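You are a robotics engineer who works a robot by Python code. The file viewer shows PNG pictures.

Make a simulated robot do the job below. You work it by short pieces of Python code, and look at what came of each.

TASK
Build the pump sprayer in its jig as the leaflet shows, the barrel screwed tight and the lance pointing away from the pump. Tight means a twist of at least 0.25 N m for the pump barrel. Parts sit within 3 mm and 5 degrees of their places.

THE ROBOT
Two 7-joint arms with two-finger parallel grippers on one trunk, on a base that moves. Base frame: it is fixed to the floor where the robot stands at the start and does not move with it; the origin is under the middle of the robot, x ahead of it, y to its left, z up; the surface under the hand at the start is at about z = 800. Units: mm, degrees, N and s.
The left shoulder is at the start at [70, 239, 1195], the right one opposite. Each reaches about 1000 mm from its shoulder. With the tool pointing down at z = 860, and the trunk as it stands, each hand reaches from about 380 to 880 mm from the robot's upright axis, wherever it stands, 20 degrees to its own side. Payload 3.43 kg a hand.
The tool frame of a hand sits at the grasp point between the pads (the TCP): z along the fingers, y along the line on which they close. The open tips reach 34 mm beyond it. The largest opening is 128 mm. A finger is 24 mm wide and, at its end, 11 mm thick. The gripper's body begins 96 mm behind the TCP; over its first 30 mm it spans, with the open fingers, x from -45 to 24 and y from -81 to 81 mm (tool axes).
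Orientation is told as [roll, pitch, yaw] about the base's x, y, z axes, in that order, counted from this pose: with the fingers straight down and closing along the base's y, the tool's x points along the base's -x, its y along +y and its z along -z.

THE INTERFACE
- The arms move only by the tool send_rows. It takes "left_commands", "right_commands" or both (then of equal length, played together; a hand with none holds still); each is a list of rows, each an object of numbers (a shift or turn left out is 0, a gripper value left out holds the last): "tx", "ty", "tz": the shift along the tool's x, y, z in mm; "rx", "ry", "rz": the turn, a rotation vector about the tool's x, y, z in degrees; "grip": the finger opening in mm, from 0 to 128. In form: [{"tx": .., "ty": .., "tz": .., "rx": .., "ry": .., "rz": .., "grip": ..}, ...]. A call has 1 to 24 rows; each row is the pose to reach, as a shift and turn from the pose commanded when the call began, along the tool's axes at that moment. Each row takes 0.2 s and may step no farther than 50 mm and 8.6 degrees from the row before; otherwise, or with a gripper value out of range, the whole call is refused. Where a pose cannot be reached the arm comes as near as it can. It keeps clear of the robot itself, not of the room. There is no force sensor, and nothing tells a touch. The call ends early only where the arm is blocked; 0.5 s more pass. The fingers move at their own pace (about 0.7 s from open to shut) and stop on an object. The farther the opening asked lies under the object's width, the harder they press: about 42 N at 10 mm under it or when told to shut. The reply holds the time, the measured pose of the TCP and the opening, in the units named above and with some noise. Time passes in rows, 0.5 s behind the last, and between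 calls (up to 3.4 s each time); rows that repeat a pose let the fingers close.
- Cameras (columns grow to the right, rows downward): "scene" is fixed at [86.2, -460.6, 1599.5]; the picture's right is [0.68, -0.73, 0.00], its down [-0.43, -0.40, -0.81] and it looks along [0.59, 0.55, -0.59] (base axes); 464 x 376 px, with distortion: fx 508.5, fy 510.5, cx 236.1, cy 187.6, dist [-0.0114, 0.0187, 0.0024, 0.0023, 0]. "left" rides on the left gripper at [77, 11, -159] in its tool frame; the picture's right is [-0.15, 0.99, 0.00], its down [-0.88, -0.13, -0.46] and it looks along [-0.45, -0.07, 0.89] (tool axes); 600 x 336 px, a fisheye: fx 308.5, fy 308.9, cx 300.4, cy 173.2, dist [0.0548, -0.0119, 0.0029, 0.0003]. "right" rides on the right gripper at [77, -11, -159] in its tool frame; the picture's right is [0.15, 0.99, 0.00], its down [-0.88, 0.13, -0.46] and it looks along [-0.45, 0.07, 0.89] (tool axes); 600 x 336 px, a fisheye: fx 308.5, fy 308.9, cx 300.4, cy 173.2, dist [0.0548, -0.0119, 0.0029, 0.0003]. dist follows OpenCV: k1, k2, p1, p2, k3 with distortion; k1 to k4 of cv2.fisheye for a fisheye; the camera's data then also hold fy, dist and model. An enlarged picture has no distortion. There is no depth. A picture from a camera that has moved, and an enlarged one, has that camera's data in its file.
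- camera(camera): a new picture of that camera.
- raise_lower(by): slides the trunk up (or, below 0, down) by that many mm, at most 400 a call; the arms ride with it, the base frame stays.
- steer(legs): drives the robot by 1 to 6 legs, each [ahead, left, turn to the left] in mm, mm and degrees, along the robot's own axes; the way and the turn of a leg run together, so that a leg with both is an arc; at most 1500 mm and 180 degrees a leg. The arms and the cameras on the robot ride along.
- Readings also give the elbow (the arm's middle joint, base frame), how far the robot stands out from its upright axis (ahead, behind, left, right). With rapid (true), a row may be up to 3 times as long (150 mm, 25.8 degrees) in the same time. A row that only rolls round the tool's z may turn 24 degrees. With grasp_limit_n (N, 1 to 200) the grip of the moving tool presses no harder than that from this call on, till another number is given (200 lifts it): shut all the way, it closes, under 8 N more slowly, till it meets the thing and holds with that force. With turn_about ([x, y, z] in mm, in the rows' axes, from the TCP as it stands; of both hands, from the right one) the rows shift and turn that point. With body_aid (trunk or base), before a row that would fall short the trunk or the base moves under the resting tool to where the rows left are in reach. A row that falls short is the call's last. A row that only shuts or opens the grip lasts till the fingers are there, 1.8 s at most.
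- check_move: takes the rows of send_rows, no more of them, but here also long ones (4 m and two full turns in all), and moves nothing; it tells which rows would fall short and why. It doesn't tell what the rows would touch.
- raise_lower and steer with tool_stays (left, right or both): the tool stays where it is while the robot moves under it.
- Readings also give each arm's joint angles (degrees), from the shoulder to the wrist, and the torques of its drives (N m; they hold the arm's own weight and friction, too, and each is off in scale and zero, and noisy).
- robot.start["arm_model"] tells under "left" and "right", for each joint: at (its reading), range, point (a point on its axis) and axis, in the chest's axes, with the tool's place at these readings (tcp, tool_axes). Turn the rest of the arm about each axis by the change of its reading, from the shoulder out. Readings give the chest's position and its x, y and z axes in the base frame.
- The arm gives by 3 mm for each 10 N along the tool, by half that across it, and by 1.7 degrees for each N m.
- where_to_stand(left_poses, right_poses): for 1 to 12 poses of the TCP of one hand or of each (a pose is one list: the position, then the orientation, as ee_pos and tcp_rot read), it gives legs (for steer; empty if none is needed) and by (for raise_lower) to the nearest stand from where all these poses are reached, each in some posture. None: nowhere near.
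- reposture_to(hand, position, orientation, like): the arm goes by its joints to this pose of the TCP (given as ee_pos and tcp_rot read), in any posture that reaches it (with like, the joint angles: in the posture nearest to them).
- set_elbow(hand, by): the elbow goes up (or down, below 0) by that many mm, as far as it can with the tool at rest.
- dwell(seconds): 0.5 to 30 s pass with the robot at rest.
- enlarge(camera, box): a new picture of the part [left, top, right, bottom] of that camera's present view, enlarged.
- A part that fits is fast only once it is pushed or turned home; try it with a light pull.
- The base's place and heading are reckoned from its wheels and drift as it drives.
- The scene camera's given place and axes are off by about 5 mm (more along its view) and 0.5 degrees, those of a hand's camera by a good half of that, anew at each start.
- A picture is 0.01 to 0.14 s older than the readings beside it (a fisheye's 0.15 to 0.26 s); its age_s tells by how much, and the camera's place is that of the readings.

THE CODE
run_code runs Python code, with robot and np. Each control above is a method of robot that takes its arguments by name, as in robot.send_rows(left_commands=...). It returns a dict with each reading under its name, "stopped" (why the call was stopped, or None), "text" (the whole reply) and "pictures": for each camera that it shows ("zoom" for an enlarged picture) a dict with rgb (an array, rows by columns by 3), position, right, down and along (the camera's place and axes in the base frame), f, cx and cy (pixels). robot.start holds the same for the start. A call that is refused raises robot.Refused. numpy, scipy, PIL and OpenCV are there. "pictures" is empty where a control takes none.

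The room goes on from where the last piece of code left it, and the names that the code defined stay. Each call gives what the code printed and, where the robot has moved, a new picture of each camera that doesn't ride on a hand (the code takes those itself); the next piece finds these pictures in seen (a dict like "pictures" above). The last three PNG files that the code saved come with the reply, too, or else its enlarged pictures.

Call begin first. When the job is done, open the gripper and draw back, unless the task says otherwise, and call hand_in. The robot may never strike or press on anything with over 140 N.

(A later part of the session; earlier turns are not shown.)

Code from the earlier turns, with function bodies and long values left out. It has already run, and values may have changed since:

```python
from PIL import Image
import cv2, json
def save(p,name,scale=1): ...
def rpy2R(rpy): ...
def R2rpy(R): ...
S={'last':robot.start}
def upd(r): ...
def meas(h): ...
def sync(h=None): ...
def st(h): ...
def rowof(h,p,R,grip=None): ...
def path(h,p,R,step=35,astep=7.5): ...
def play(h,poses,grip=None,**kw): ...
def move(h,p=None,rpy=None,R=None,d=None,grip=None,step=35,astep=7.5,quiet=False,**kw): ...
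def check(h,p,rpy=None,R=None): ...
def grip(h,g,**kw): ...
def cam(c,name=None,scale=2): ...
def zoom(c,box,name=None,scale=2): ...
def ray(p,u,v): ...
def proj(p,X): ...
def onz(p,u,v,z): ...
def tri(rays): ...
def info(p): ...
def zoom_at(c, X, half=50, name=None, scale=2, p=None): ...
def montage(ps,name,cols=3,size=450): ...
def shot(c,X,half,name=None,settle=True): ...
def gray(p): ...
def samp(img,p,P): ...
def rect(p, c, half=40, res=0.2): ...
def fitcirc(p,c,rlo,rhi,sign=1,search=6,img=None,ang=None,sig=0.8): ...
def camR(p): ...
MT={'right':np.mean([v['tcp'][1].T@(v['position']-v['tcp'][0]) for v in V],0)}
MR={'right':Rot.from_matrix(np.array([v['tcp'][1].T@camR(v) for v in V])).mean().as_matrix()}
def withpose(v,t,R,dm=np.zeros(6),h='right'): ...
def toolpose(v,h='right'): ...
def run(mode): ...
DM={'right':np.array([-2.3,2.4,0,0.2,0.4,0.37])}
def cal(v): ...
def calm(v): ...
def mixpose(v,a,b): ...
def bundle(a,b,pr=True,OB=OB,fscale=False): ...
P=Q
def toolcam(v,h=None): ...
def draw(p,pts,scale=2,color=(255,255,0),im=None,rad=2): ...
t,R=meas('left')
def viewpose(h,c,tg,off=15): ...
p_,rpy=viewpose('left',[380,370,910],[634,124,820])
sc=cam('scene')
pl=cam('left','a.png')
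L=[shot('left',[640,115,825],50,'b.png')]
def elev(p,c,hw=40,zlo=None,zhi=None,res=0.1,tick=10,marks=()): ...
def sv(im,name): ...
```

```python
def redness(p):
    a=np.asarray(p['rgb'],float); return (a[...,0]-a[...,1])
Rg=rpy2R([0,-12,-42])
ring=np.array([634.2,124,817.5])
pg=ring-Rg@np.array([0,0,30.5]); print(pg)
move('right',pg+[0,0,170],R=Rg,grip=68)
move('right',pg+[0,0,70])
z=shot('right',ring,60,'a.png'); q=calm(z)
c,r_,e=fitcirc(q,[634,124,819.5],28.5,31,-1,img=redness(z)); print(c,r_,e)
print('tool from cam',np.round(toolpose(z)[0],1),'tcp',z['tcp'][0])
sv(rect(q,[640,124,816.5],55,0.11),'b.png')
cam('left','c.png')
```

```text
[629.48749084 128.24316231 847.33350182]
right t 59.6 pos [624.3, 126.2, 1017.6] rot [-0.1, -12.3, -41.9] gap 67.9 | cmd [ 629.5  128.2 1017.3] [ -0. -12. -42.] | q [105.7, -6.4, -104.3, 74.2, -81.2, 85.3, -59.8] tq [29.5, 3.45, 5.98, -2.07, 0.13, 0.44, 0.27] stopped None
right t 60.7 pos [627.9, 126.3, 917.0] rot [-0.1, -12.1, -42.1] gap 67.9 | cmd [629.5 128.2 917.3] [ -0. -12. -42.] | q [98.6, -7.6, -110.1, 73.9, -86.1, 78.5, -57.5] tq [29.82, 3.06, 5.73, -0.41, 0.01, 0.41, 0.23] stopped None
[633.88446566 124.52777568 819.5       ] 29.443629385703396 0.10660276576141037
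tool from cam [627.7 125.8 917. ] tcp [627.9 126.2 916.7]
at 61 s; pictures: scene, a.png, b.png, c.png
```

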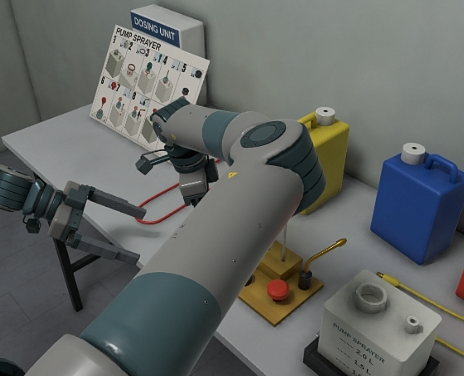

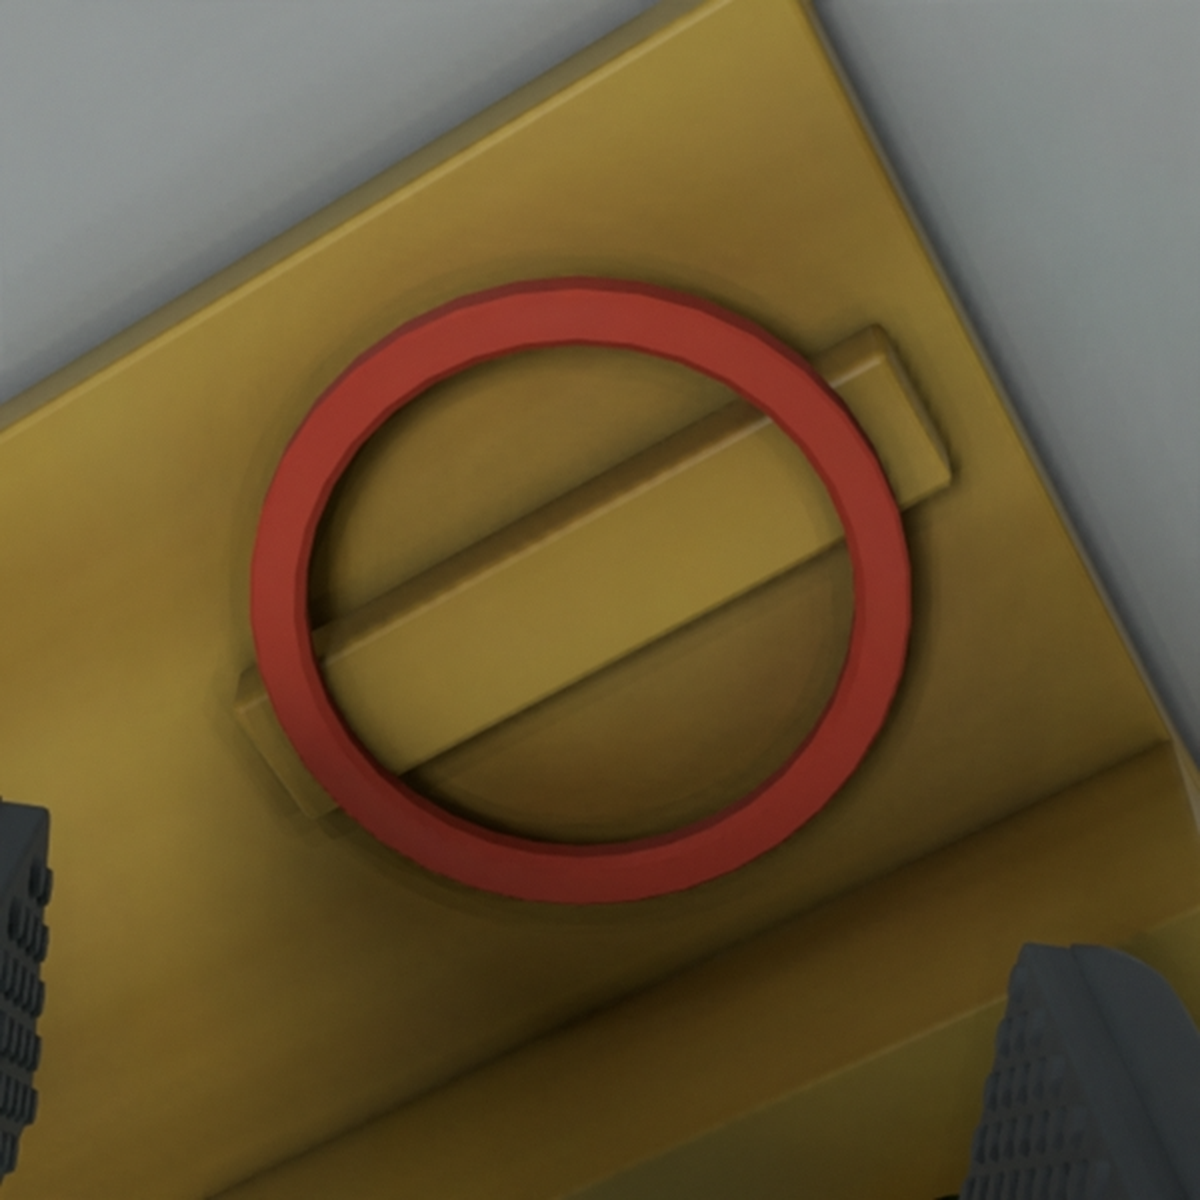

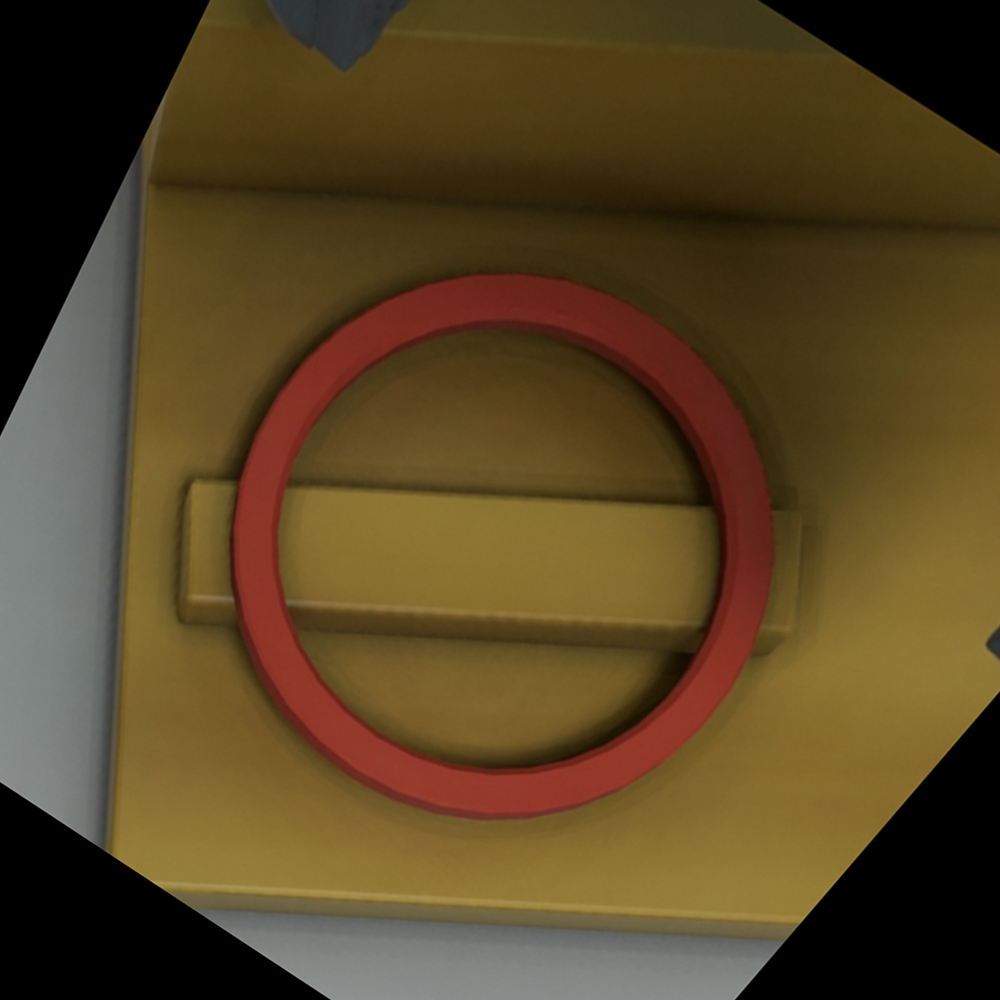

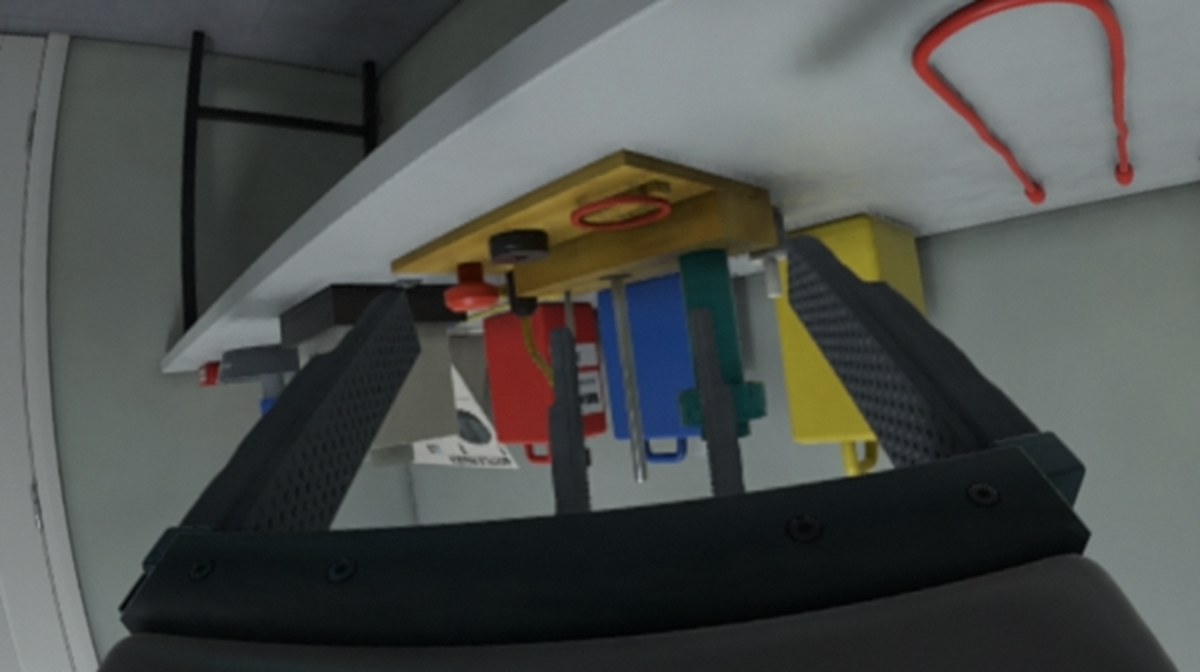

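```python
def fingerpts(t,R,gap):
    return np.array([t+R@np.array([x,y*(gap/2+w),34]) for x in(-12,12) for y in(-1,1) for w in (0,11)])
move('right',pg+[1,1.8,34])
z=shot('right',ring,65); q=calm(z)
c,r_,e=fitcirc(q,[634,124,819.5],28.5,31,-1,img=redness(z)); print(c,r_,e)
t,R=toolpose(z); print('tool from cam',np.round(t,1),'tcp',z['tcp'][0],'ring rel',np.round(c-(t+R@[0,0,30.5]),1))
print(np.round(fingerpts(t,R,68),1))
l=shot('left',[634,124,840],55,settle=False)
sv(elev(calm(l),ring,55,795,880,0.09),'a.png')
save(z,'b.png',2)
```

```text
right t 62.2 pos [628.3, 127.7, 881.4] rot [-0.1, -12.1, -42.1] gap 67.9 | cmd [630.5 130.  881.3] [ -0. -12. -42.] | q [95.6, -8.4, -111.9, 72.7, -88.3, 76.5, -57.0] tq [29.74, 2.14, 5.64, -0.73, 0.07, 0.48, 0.37] stopped None
[634.31164412 123.07248969 819.5       ] 29.342137362311085 0.049545533020092236
tool from cam [627.7 126.4 881. ] tcp [628.3 127.9 881.1] ring rel [  1.8   1.  -31.7]
[[619.1  88.4 850.3]
 [611.7  80.2 850.4]
 [664.5 139.1 850.3]
 [671.8 147.2 850.3]
 [601.6 104.1 845.3]
 [594.3  95.9 845.3]
 [647.  154.7 845.2]
 [654.3 162.9 845.2]]
elev: right dir [-0.7   -0.715  0.   ] view dir [ 0.715 -0.7    0.   ] elev angle 14.7
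at 63 s; pictures: scene, a.png, b.png
```

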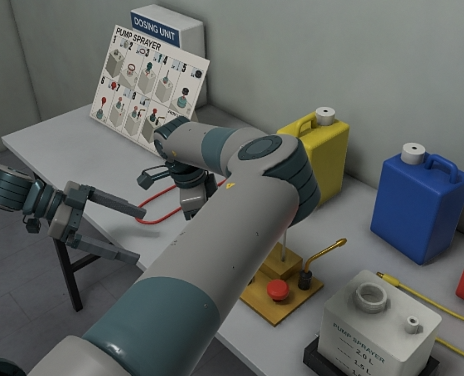

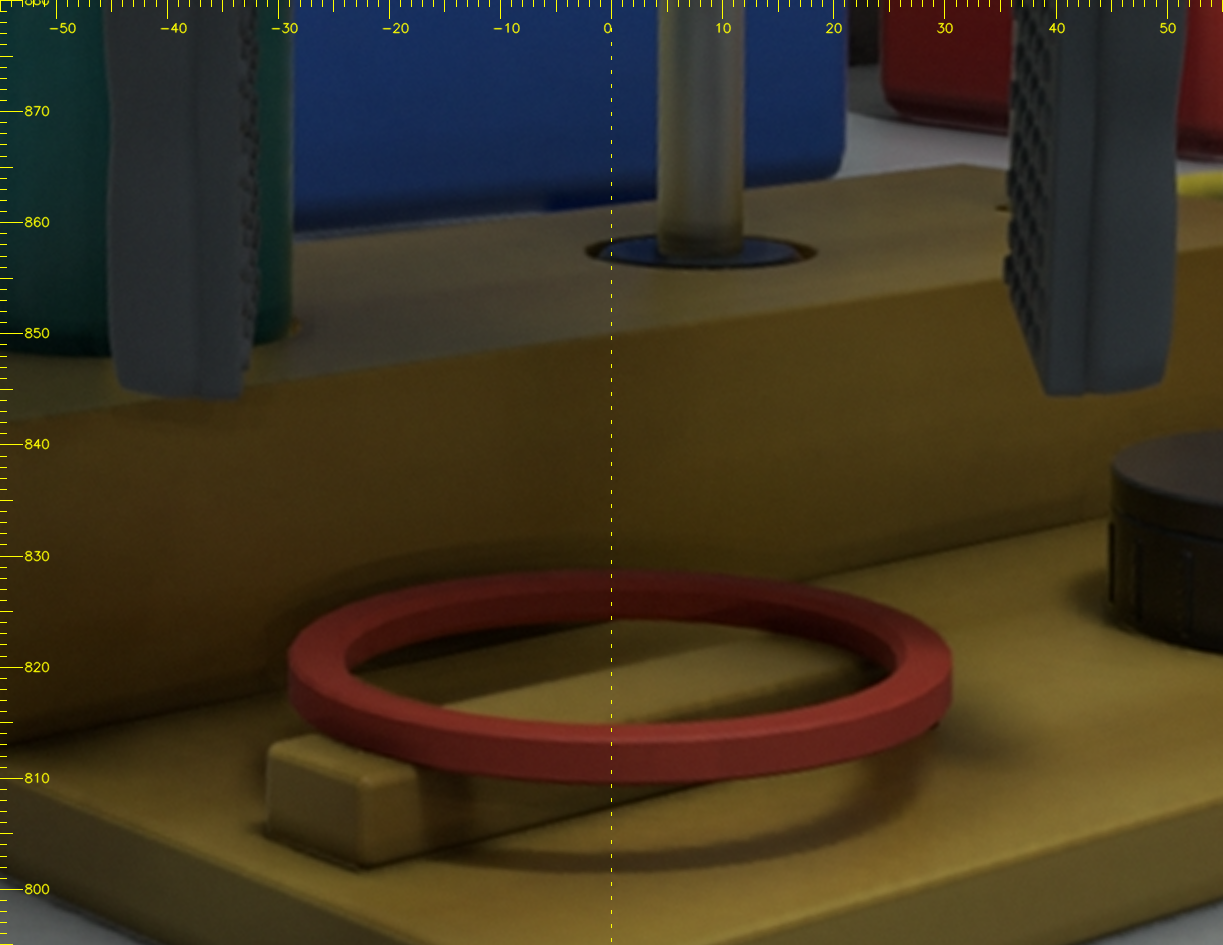

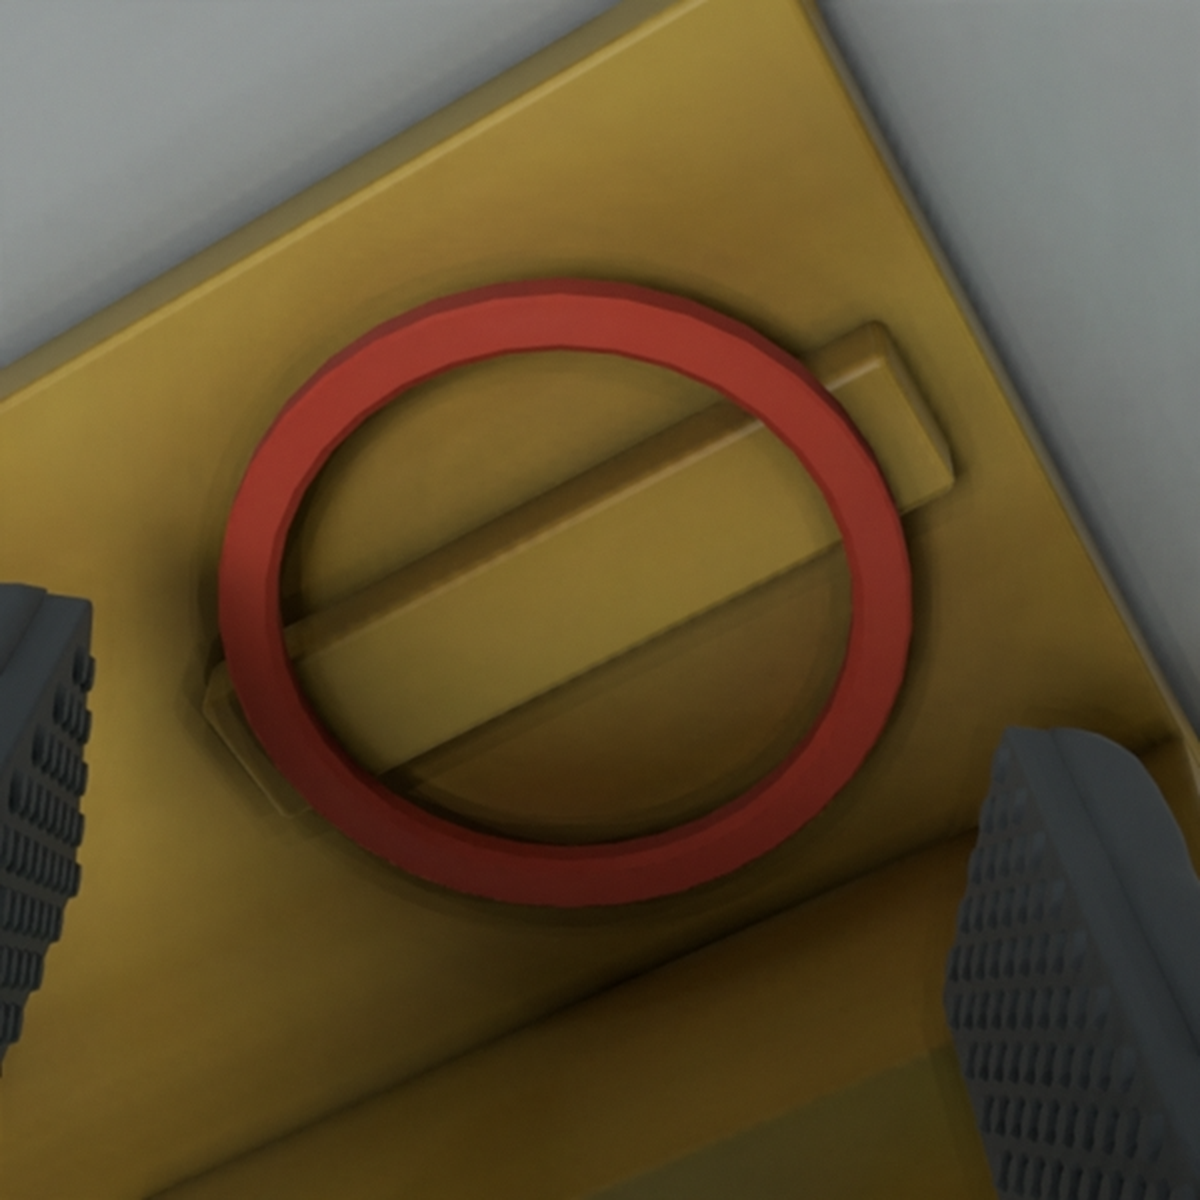

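```python
move('right',d=[1.8,1.2,0],quiet=True)
move('right',d=[0,0,-33.5],step=9)
z=shot('right',ring,75); q=calm(z)
c,r_,e=fitcirc(q,[634,124,819.5],28.5,31,-1,img=redness(z)); print(c,r_,e)
t,R=toolpose(z); print('tool from cam',np.round(t,1),'tcp',z['tcp'][0],'ring rel',np.round(c-(t+R@[0,0,30.5]),1))
l=shot('left',[634,124,830],50,settle=False)
sv(elev(calm(l),ring,55,795,860,0.09),'a.png')
save(z,'b.png',2)
```

```text
right t 64.7 pos [629.5, 130.8, 848.5] rot [-0.1, -12.1, -42.1] gap 67.9 | cmd [632.3 131.2 847.8] [ -0. -12. -42.] | q [92.6, -9.4, -113.4, 70.4, -90.1, 74.7, -57.3] tq [29.25, 3.15, 5.17, -0.67, 0.08, 0.43, 0.35] stopped None
[634.41859114 123.2191175  819.5       ] 29.384286961388273 0.04534360703135043
tool from cam [630.1 129.1 848.8] tcp [629.8 131.1 848.5] ring rel [-0.4 -1.6  0.5]
elev: right dir [-0.7   -0.715  0.   ] view dir [ 0.715 -0.7    0.   ] elev angle 14.7
at 65 s; pictures: scene, a.png, b.png
```

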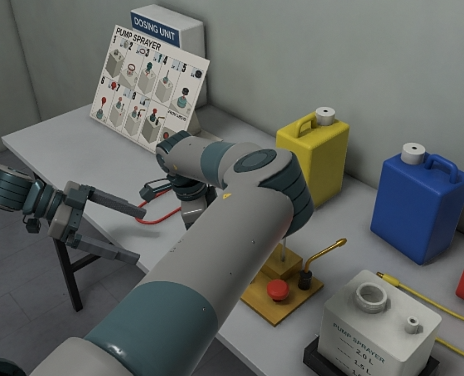

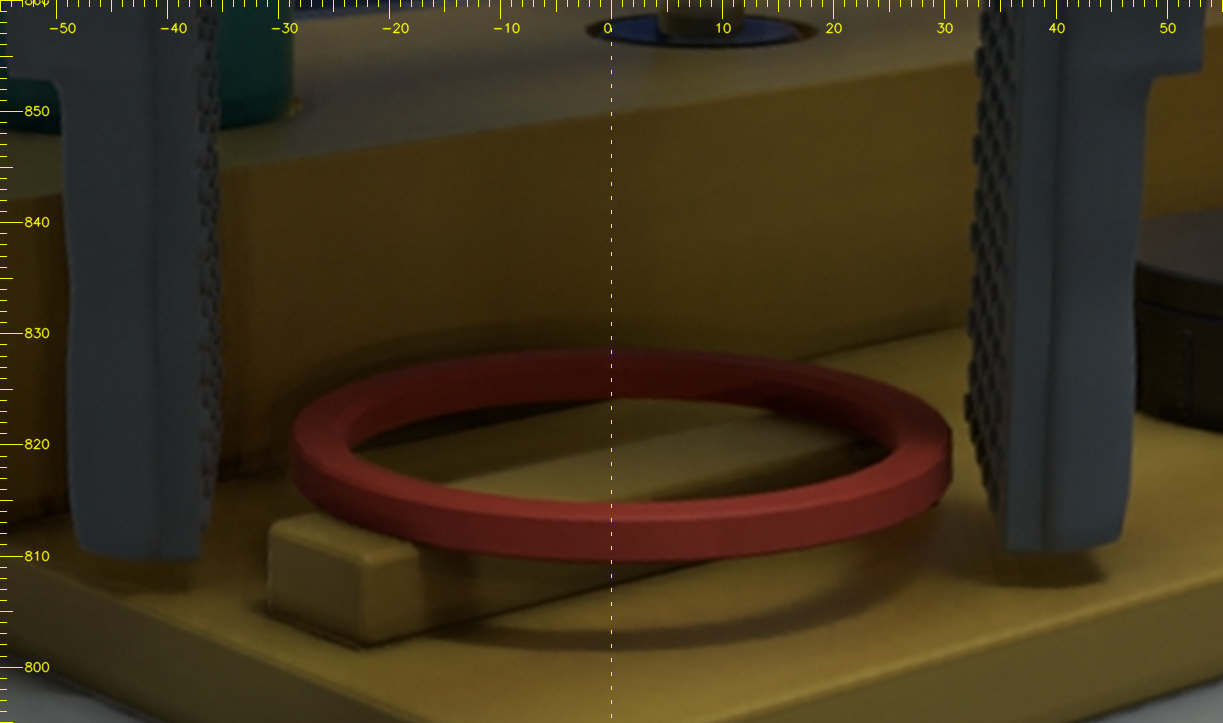

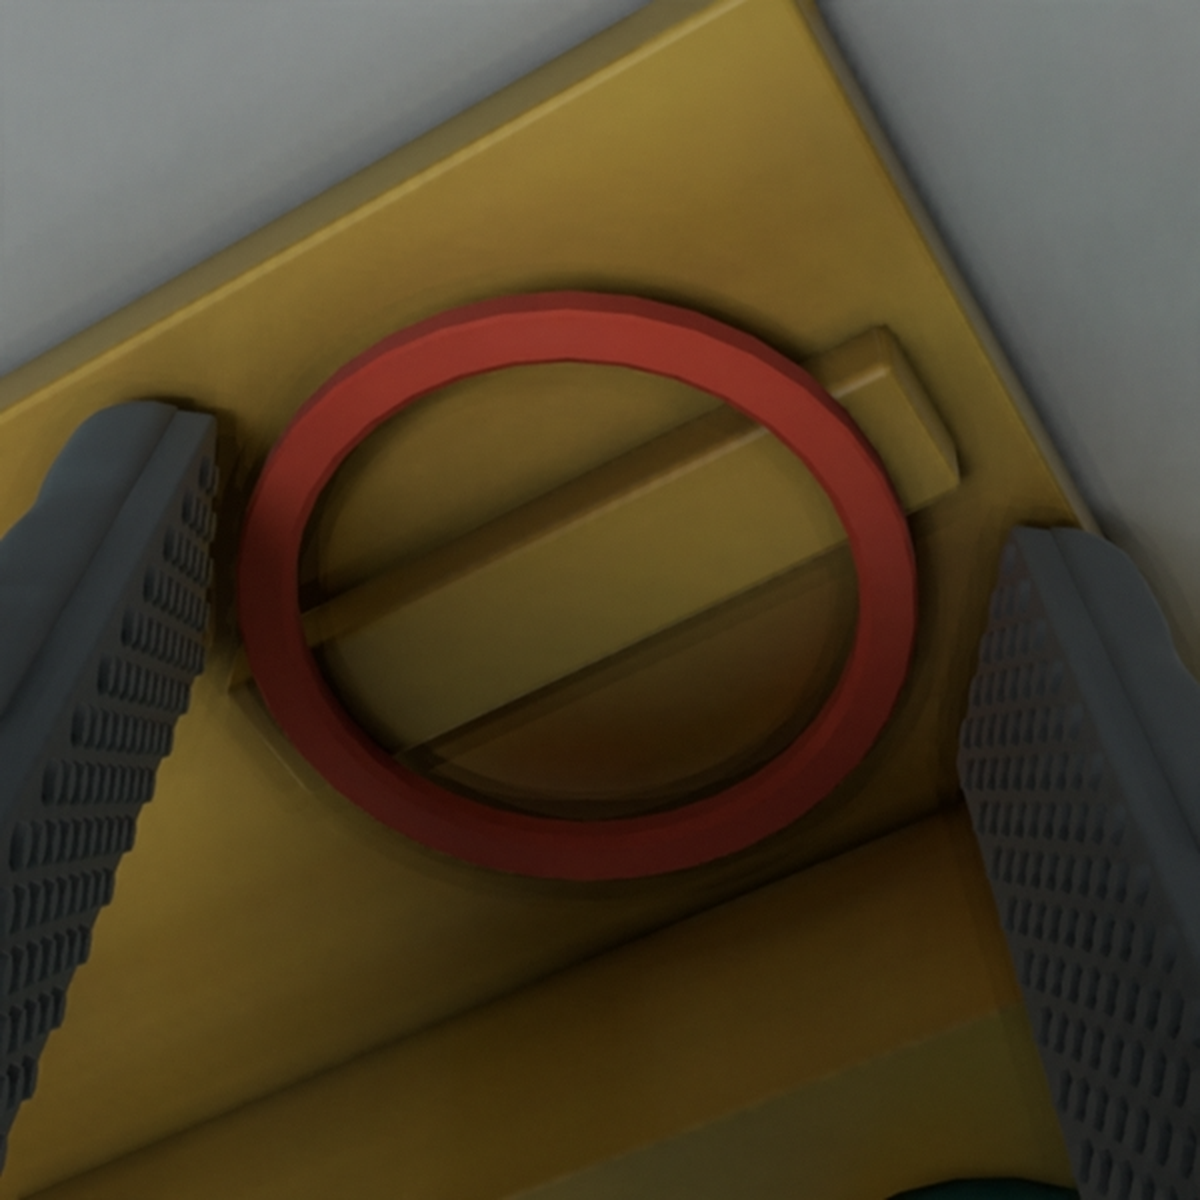

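```python
move('right',d=[-0.6,-1.0,-1.0],quiet=True)
grip('right',40,grasp_limit_n=12)
upd(robot.dwell(seconds=0.7)); st('right')
move('right',d=[0,0,30],step=8)
z=shot('right',ring+[0,0,30],75)
l=shot('left',[634,124,845],50,settle=False)
sv(elev(calm(l),ring,55,805,880,0.09),'a.png')
save(z,'b.png',2)
```

```text
right t 66.9 pos [630.1, 128.5, 846.4] rot [-0.2, -12.1, -42.1] gap 57.9 | cmd [631.7 130.2 846.8] [ -0. -12. -42.] | q [92.5, -9.3, -113.5, 70.4, -90.1, 74.7, -57.4] tq [30.05, 1.84, 5.35, -0.8, 0.09, 0.22, 0.11] stopped None
right t 67.6 pos [630.1, 128.6, 846.4] rot [-0.2, -12.1, -42.1] gap 57.8 | cmd [631.7 130.2 846.8] [ -0. -12. -42.] | q [92.5, -9.3, -113.5, 70.3, -90.1, 74.7, -57.4] tq [30.39, 1.98, 6.01, -0.05, 0.09, 0.34, 0.22] stopped None
right t 69.0 pos [629.3, 128.9, 877.3] rot [-0.2, -12.1, -41.9] gap 57.8 | cmd [631.7 130.2 876.8] [ -0. -12. -42.] | q [94.9, -8.8, -111.9, 71.7, -88.5, 76.6, -57.6] tq [30.87, 3.33, 6.3, -0.63, 0.15, 0.6, 0.14] stopped None
elev: right dir [-0.7   -0.715  0.   ] view dir [ 0.715 -0.7    0.   ] elev angle 14.7
at 69 s; pictures: scene, a.png, b.png
```

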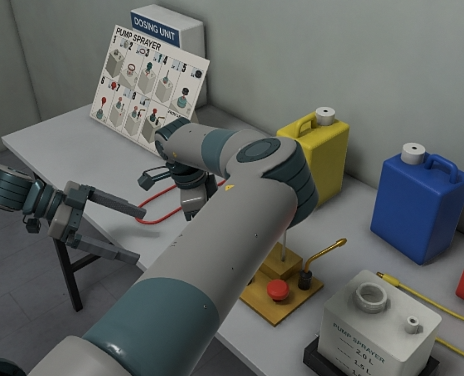

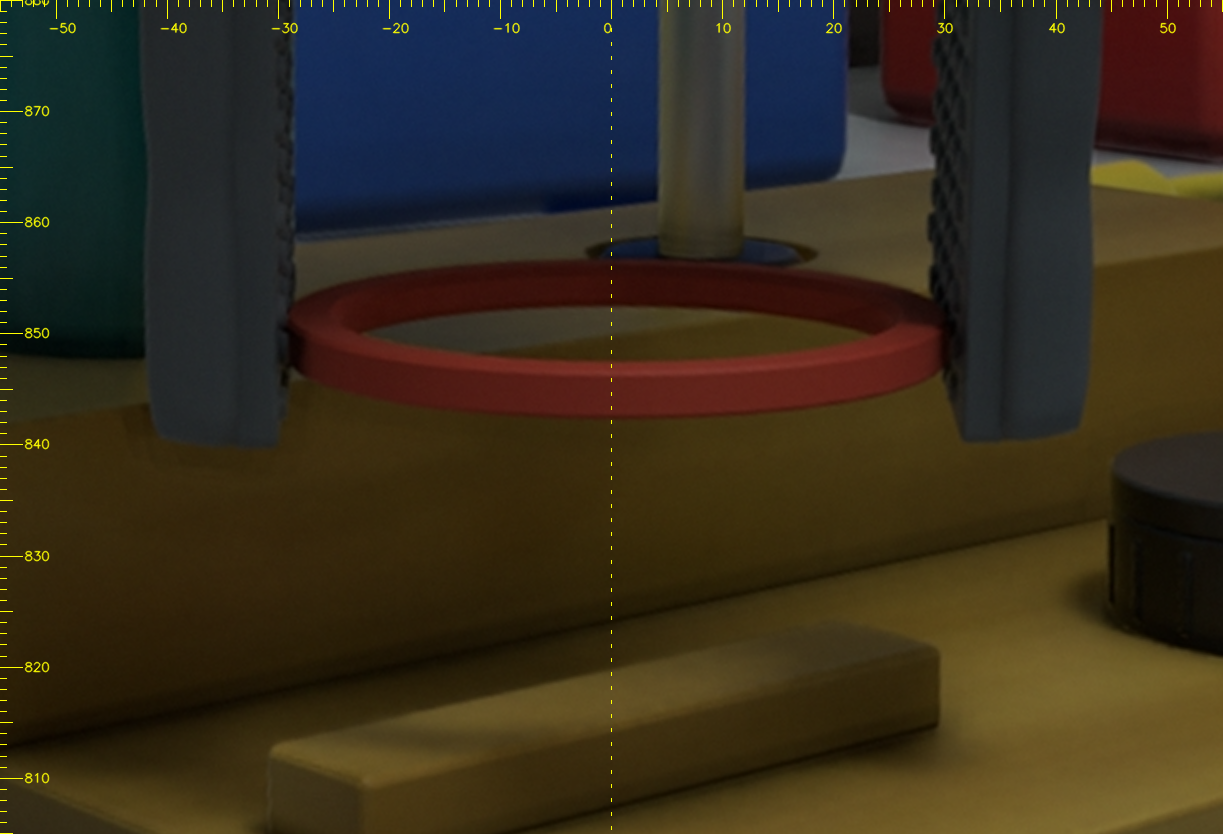

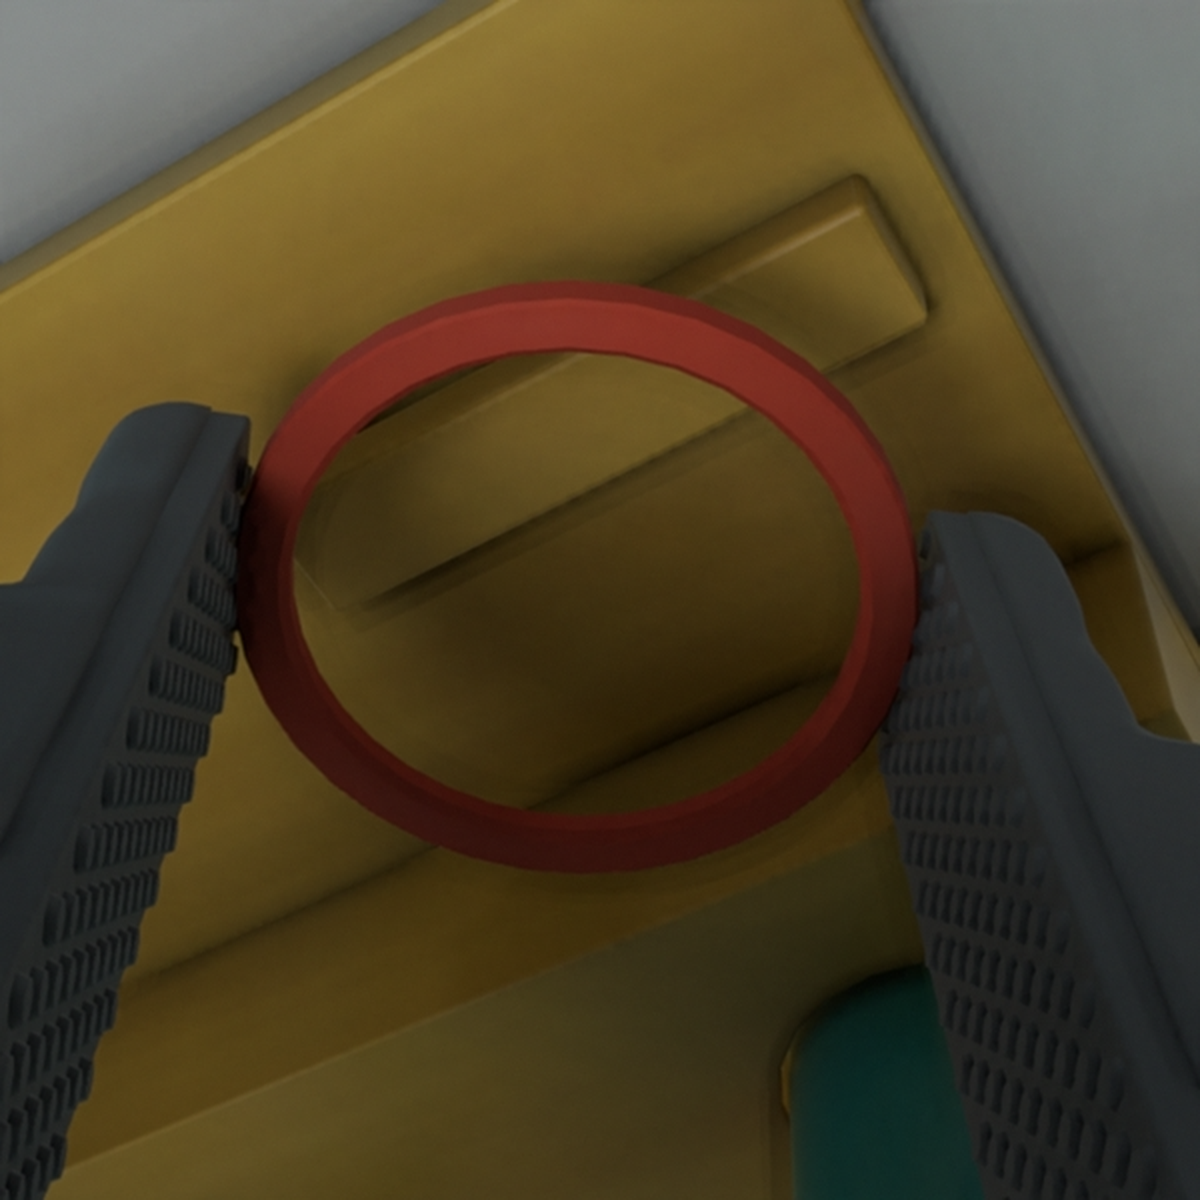

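```python
q=calm(z); t,R=toolpose(z)
c,r_,e=fitcirc(q,[634,124,849.9],28.5,31,-1,img=redness(z)); ringT=R.T@(c-t); print(c,r_,ringT)
move('right',d=[0,0,200],step=25)
neck=P['neck'].copy()
move('right',neck-Rg@ringT+[2,2,70],step=25)
p_,rpy=viewpose('left',[375,20,1020],neck+[0,0,0],off=17); print(p_,rpy)
check('left',[470,150,1010],rpy); 
```

```text
[633.54484472 123.99624959 849.9       ] 29.1465139952814 [ 0.67564751  0.4003662  27.18557722]
right t 71.6 pos [630.3, 127.5, 1075.5] rot [-0.2, -12.1, -41.9] gap 57.8 | cmd [ 631.7  130.2 1076.8] [ -0. -12. -42.] | q [109.6, -6.7, -101.7, 71.3, -77.8, 89.2, -62.7] tq [29.94, 4.46, 5.3, -2.18, 0.22, 0.52, 0.27] stopped None
right t 75.3 pos [626.5, -245.0, 1074.5] rot [-0.1, -12.0, -41.9] gap 57.8 | cmd [ 627.7 -242.8 1072.6] [ -0. -12. -42.] | q [114.9, 39.5, -108.2, 103.9, -83.8, 86.6, -76.7] tq [26.41, -2.0, 6.54, -1.56, 0.11, 0.43, 0.2] stopped None
[ 488.67403512 -115.5371842  1026.23581913] [0, np.float64(-66.1830035726538), np.float64(-46.448534953227025)]
left hand would fall short: row 2, 3 (row 2: joint 4 at its end (1 is at the shoulder); short by 20.0 mm and 1.0 degrees; the last pose is in reach with the trunk moved by 100.0 mm; with body_aid the robot looks for a place from which the rows are in reach)
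at 75 s; pictures: scene
```

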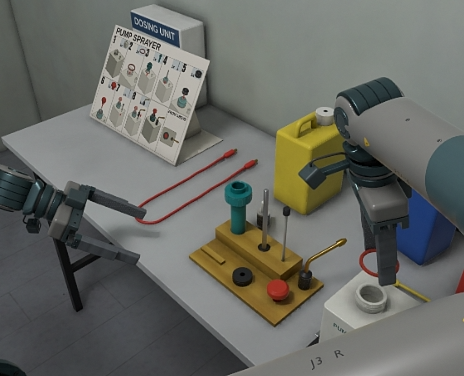

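```python
p_,rpy=viewpose('left',[420,30,1015],neck,off=18); print(p_,rpy)
r=check('left',[520,200,960],[0,-62,-50])
if 'every row' in r['text']:
    move('left',[520,200,960],rpy=[0,-62,-50])
    r=check('left',p_,rpy)
    if 'every row' in r['text']:
        move('left',p_,rpy=rpy); print(S['last']['left_elbow'],S['last']['right_elbow'])
        cam('left','a.png')
        l=shot('left',neck+[0,0,20],70)
        sv(elev(calm(l),neck,60,940,1070,0.12),'b.png')
```

```text
[ 517.59078213 -117.60740349 1019.36963137] [0, np.float64(-65.57748308698967), np.float64(-52.96525158705849)]
every row is in reach
left t 76.4 pos [517.7, 201.4, 961.7] rot [-0.3, -61.9, -50.0] gap 128.0 | cmd [520. 200. 960.] [ -0. -62. -50.] | q [65.7, 74.2, -86.5, 136.3, -140.1, 22.8, -144.7] tq [14.43, 6.66, 9.02, 2.56, -0.33, -0.96, -0.08] stopped None
every row is in reach
left t 79.7 pos [515.6, -116.3, 1019.1] rot [-0.5, -65.7, -52.6] gap 128.0 | cmd [ 517.6 -117.6 1019.4] [ -0.  -65.6 -53. ] | q [64.5, 23.0, -77.8, 133.8, -159.0, 65.9, -123.5] tq [22.58, -0.88, 9.75, 3.1, -0.84, -0.75, -0.08] stopped None
[439.0, 378.0, 1026.8] [389.8, -484.9, 1334.6]
elev: right dir [-0.8 -0.6  0. ] view dir [ 0.6 -0.8  0. ] elev angle 6.1
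at 80 s; pictures: scene, a.png, b.png
```

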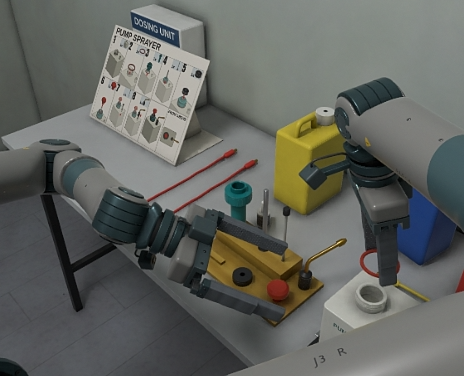

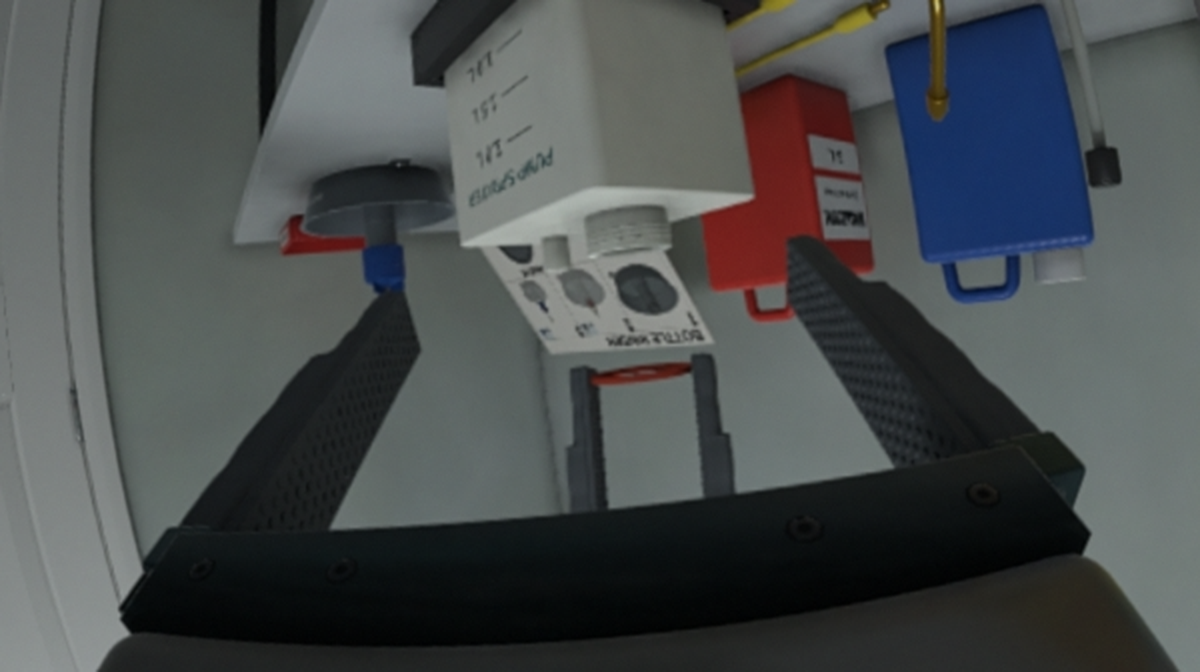

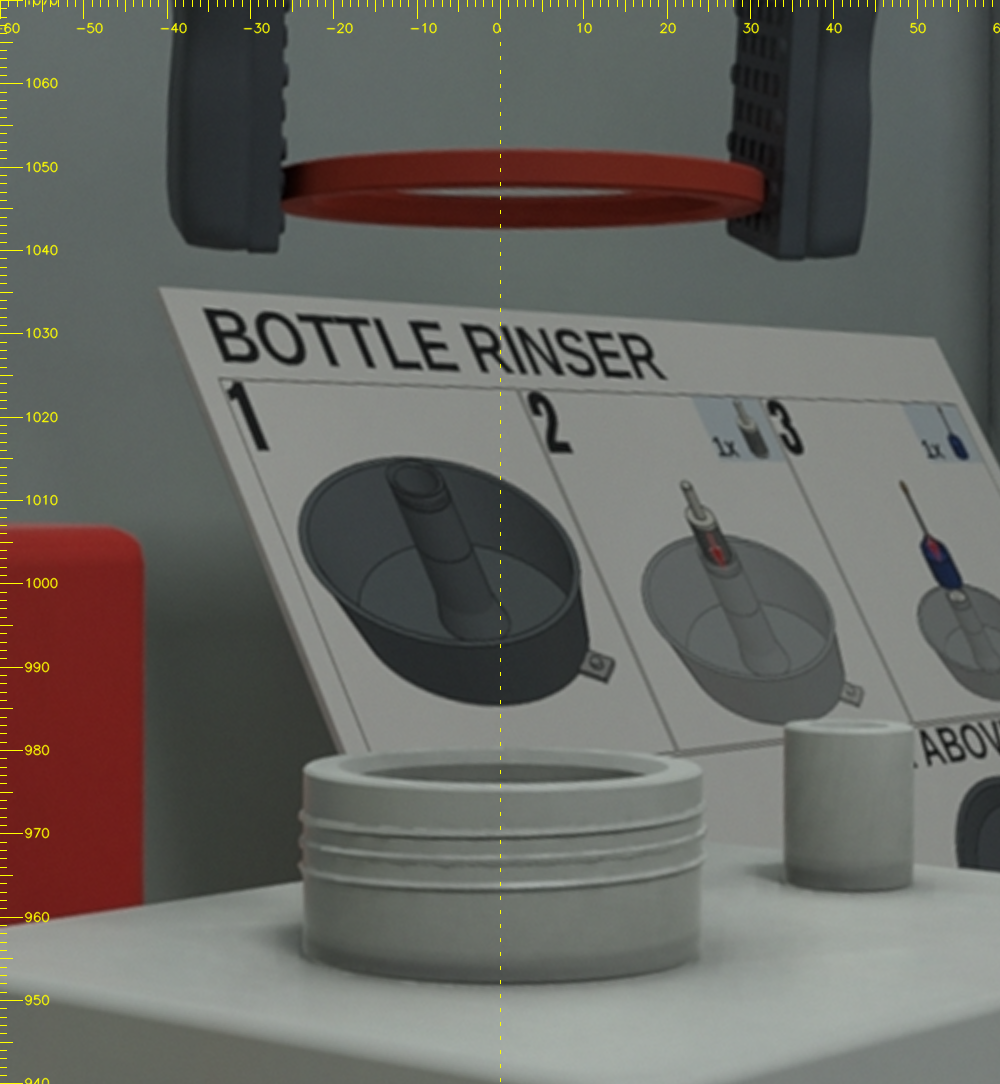

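```python
move('right',d=[0,0,-62],step=12)
def ringview():
    global z,l
    z=shot('right',neck+[0,0,4],70); q=calm(z); t,R=toolpose(z); rc=t+R@ringT
    c,r_,e=fitcirc(q,rc,28.5,31,-1,img=redness(z),search=2); 
    print('ring',np.round(c,2),round(r_,2),round(e,2),'pred',np.round(rc,2))
    c1,r1,e1=fitcirc(q,neck,17.5,18.7,1,search=3); print('neck',np.round(c1,2),round(r1,2),round(e1,2),'neck-ring',np.round(c1-c,2))
    l=shot('left',neck+[0,0,0],45,settle=False)
    sv(elev(calm(l),neck,48,945,1005,0.08),'a.png'); save(z,'b.png',2)
ringview()
```

```text
right t 82.9 pos [625.1, -244.1, 1011.8] rot [-0.2, -12.1, -42.1] gap 57.8 | cmd [ 627.7 -242.8 1010.6] [ -0. -12. -42.] | q [109.4, 39.7, -110.1, 106.2, -89.5, 82.4, -73.4] tq [26.27, -1.39, 6.54, -0.17, 0.0, 0.49, 0.32] stopped None
ring [ 628.06 -247.2   984.74] 29.15 0.04 pred [ 628.02 -247.22  984.74]
neck [ 629.1  -246.81  975.82] 18.13 0.11 neck-ring [ 1.04  0.39 -8.92]
elev: right dir [-0.8 -0.6  0. ] view dir [ 0.6 -0.8  0. ] elev angle 6.1
at 83 s; pictures: scene, a.png, b.png
```

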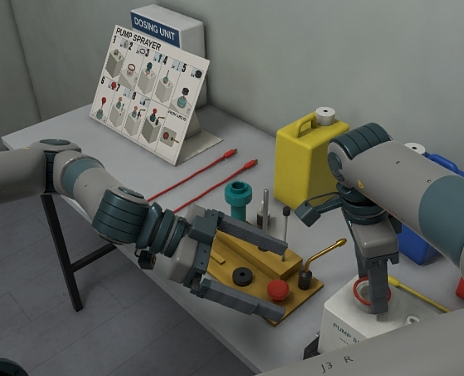

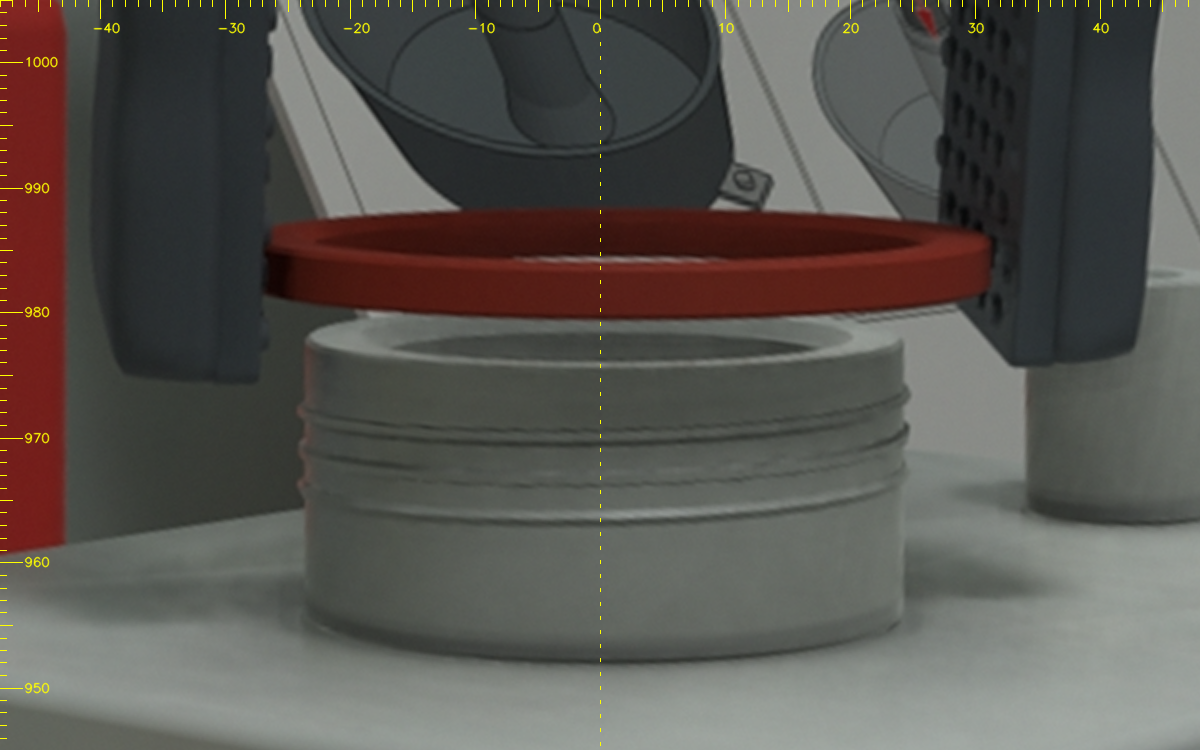

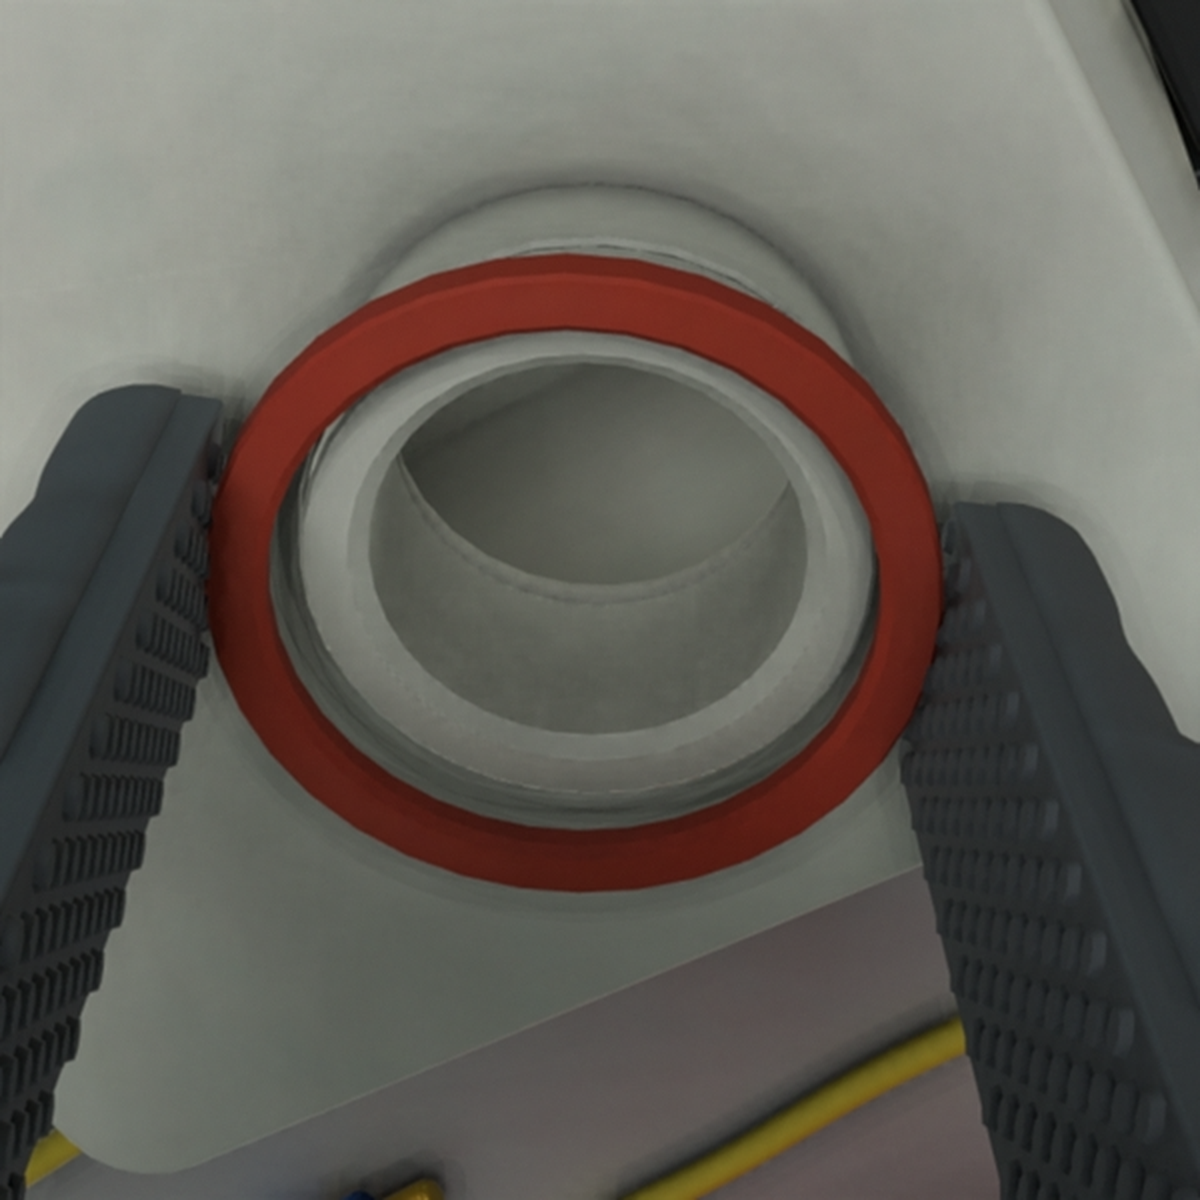

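```python
move('right',d=[0.9,0.8,-2.5])
ringview()
```

```text
right t 84.0 pos [624.9, -243.5, 1009.1] rot [-0.2, -12.0, -41.9] gap 57.8 | cmd [ 628.6 -242.  1008.1] [ -0. -12. -42.] | q [109.2, 39.5, -110.1, 106.1, -89.7, 82.2, -73.3] tq [26.12, -1.38, 7.14, -0.35, -0.11, 0.42, 0.34] stopped None
ring [ 630.07 -246.86  982.18] 29.16 0.05 pred [ 630.04 -246.9   982.18]
neck [ 629.86 -247.11  975.82] 18.19 0.13 neck-ring [-0.21 -0.25 -6.36]
elev: right dir [-0.8 -0.6  0. ] view dir [ 0.6 -0.8  0. ] elev angle 6.1
at 85 s; pictures: scene, a.png, b.png
```

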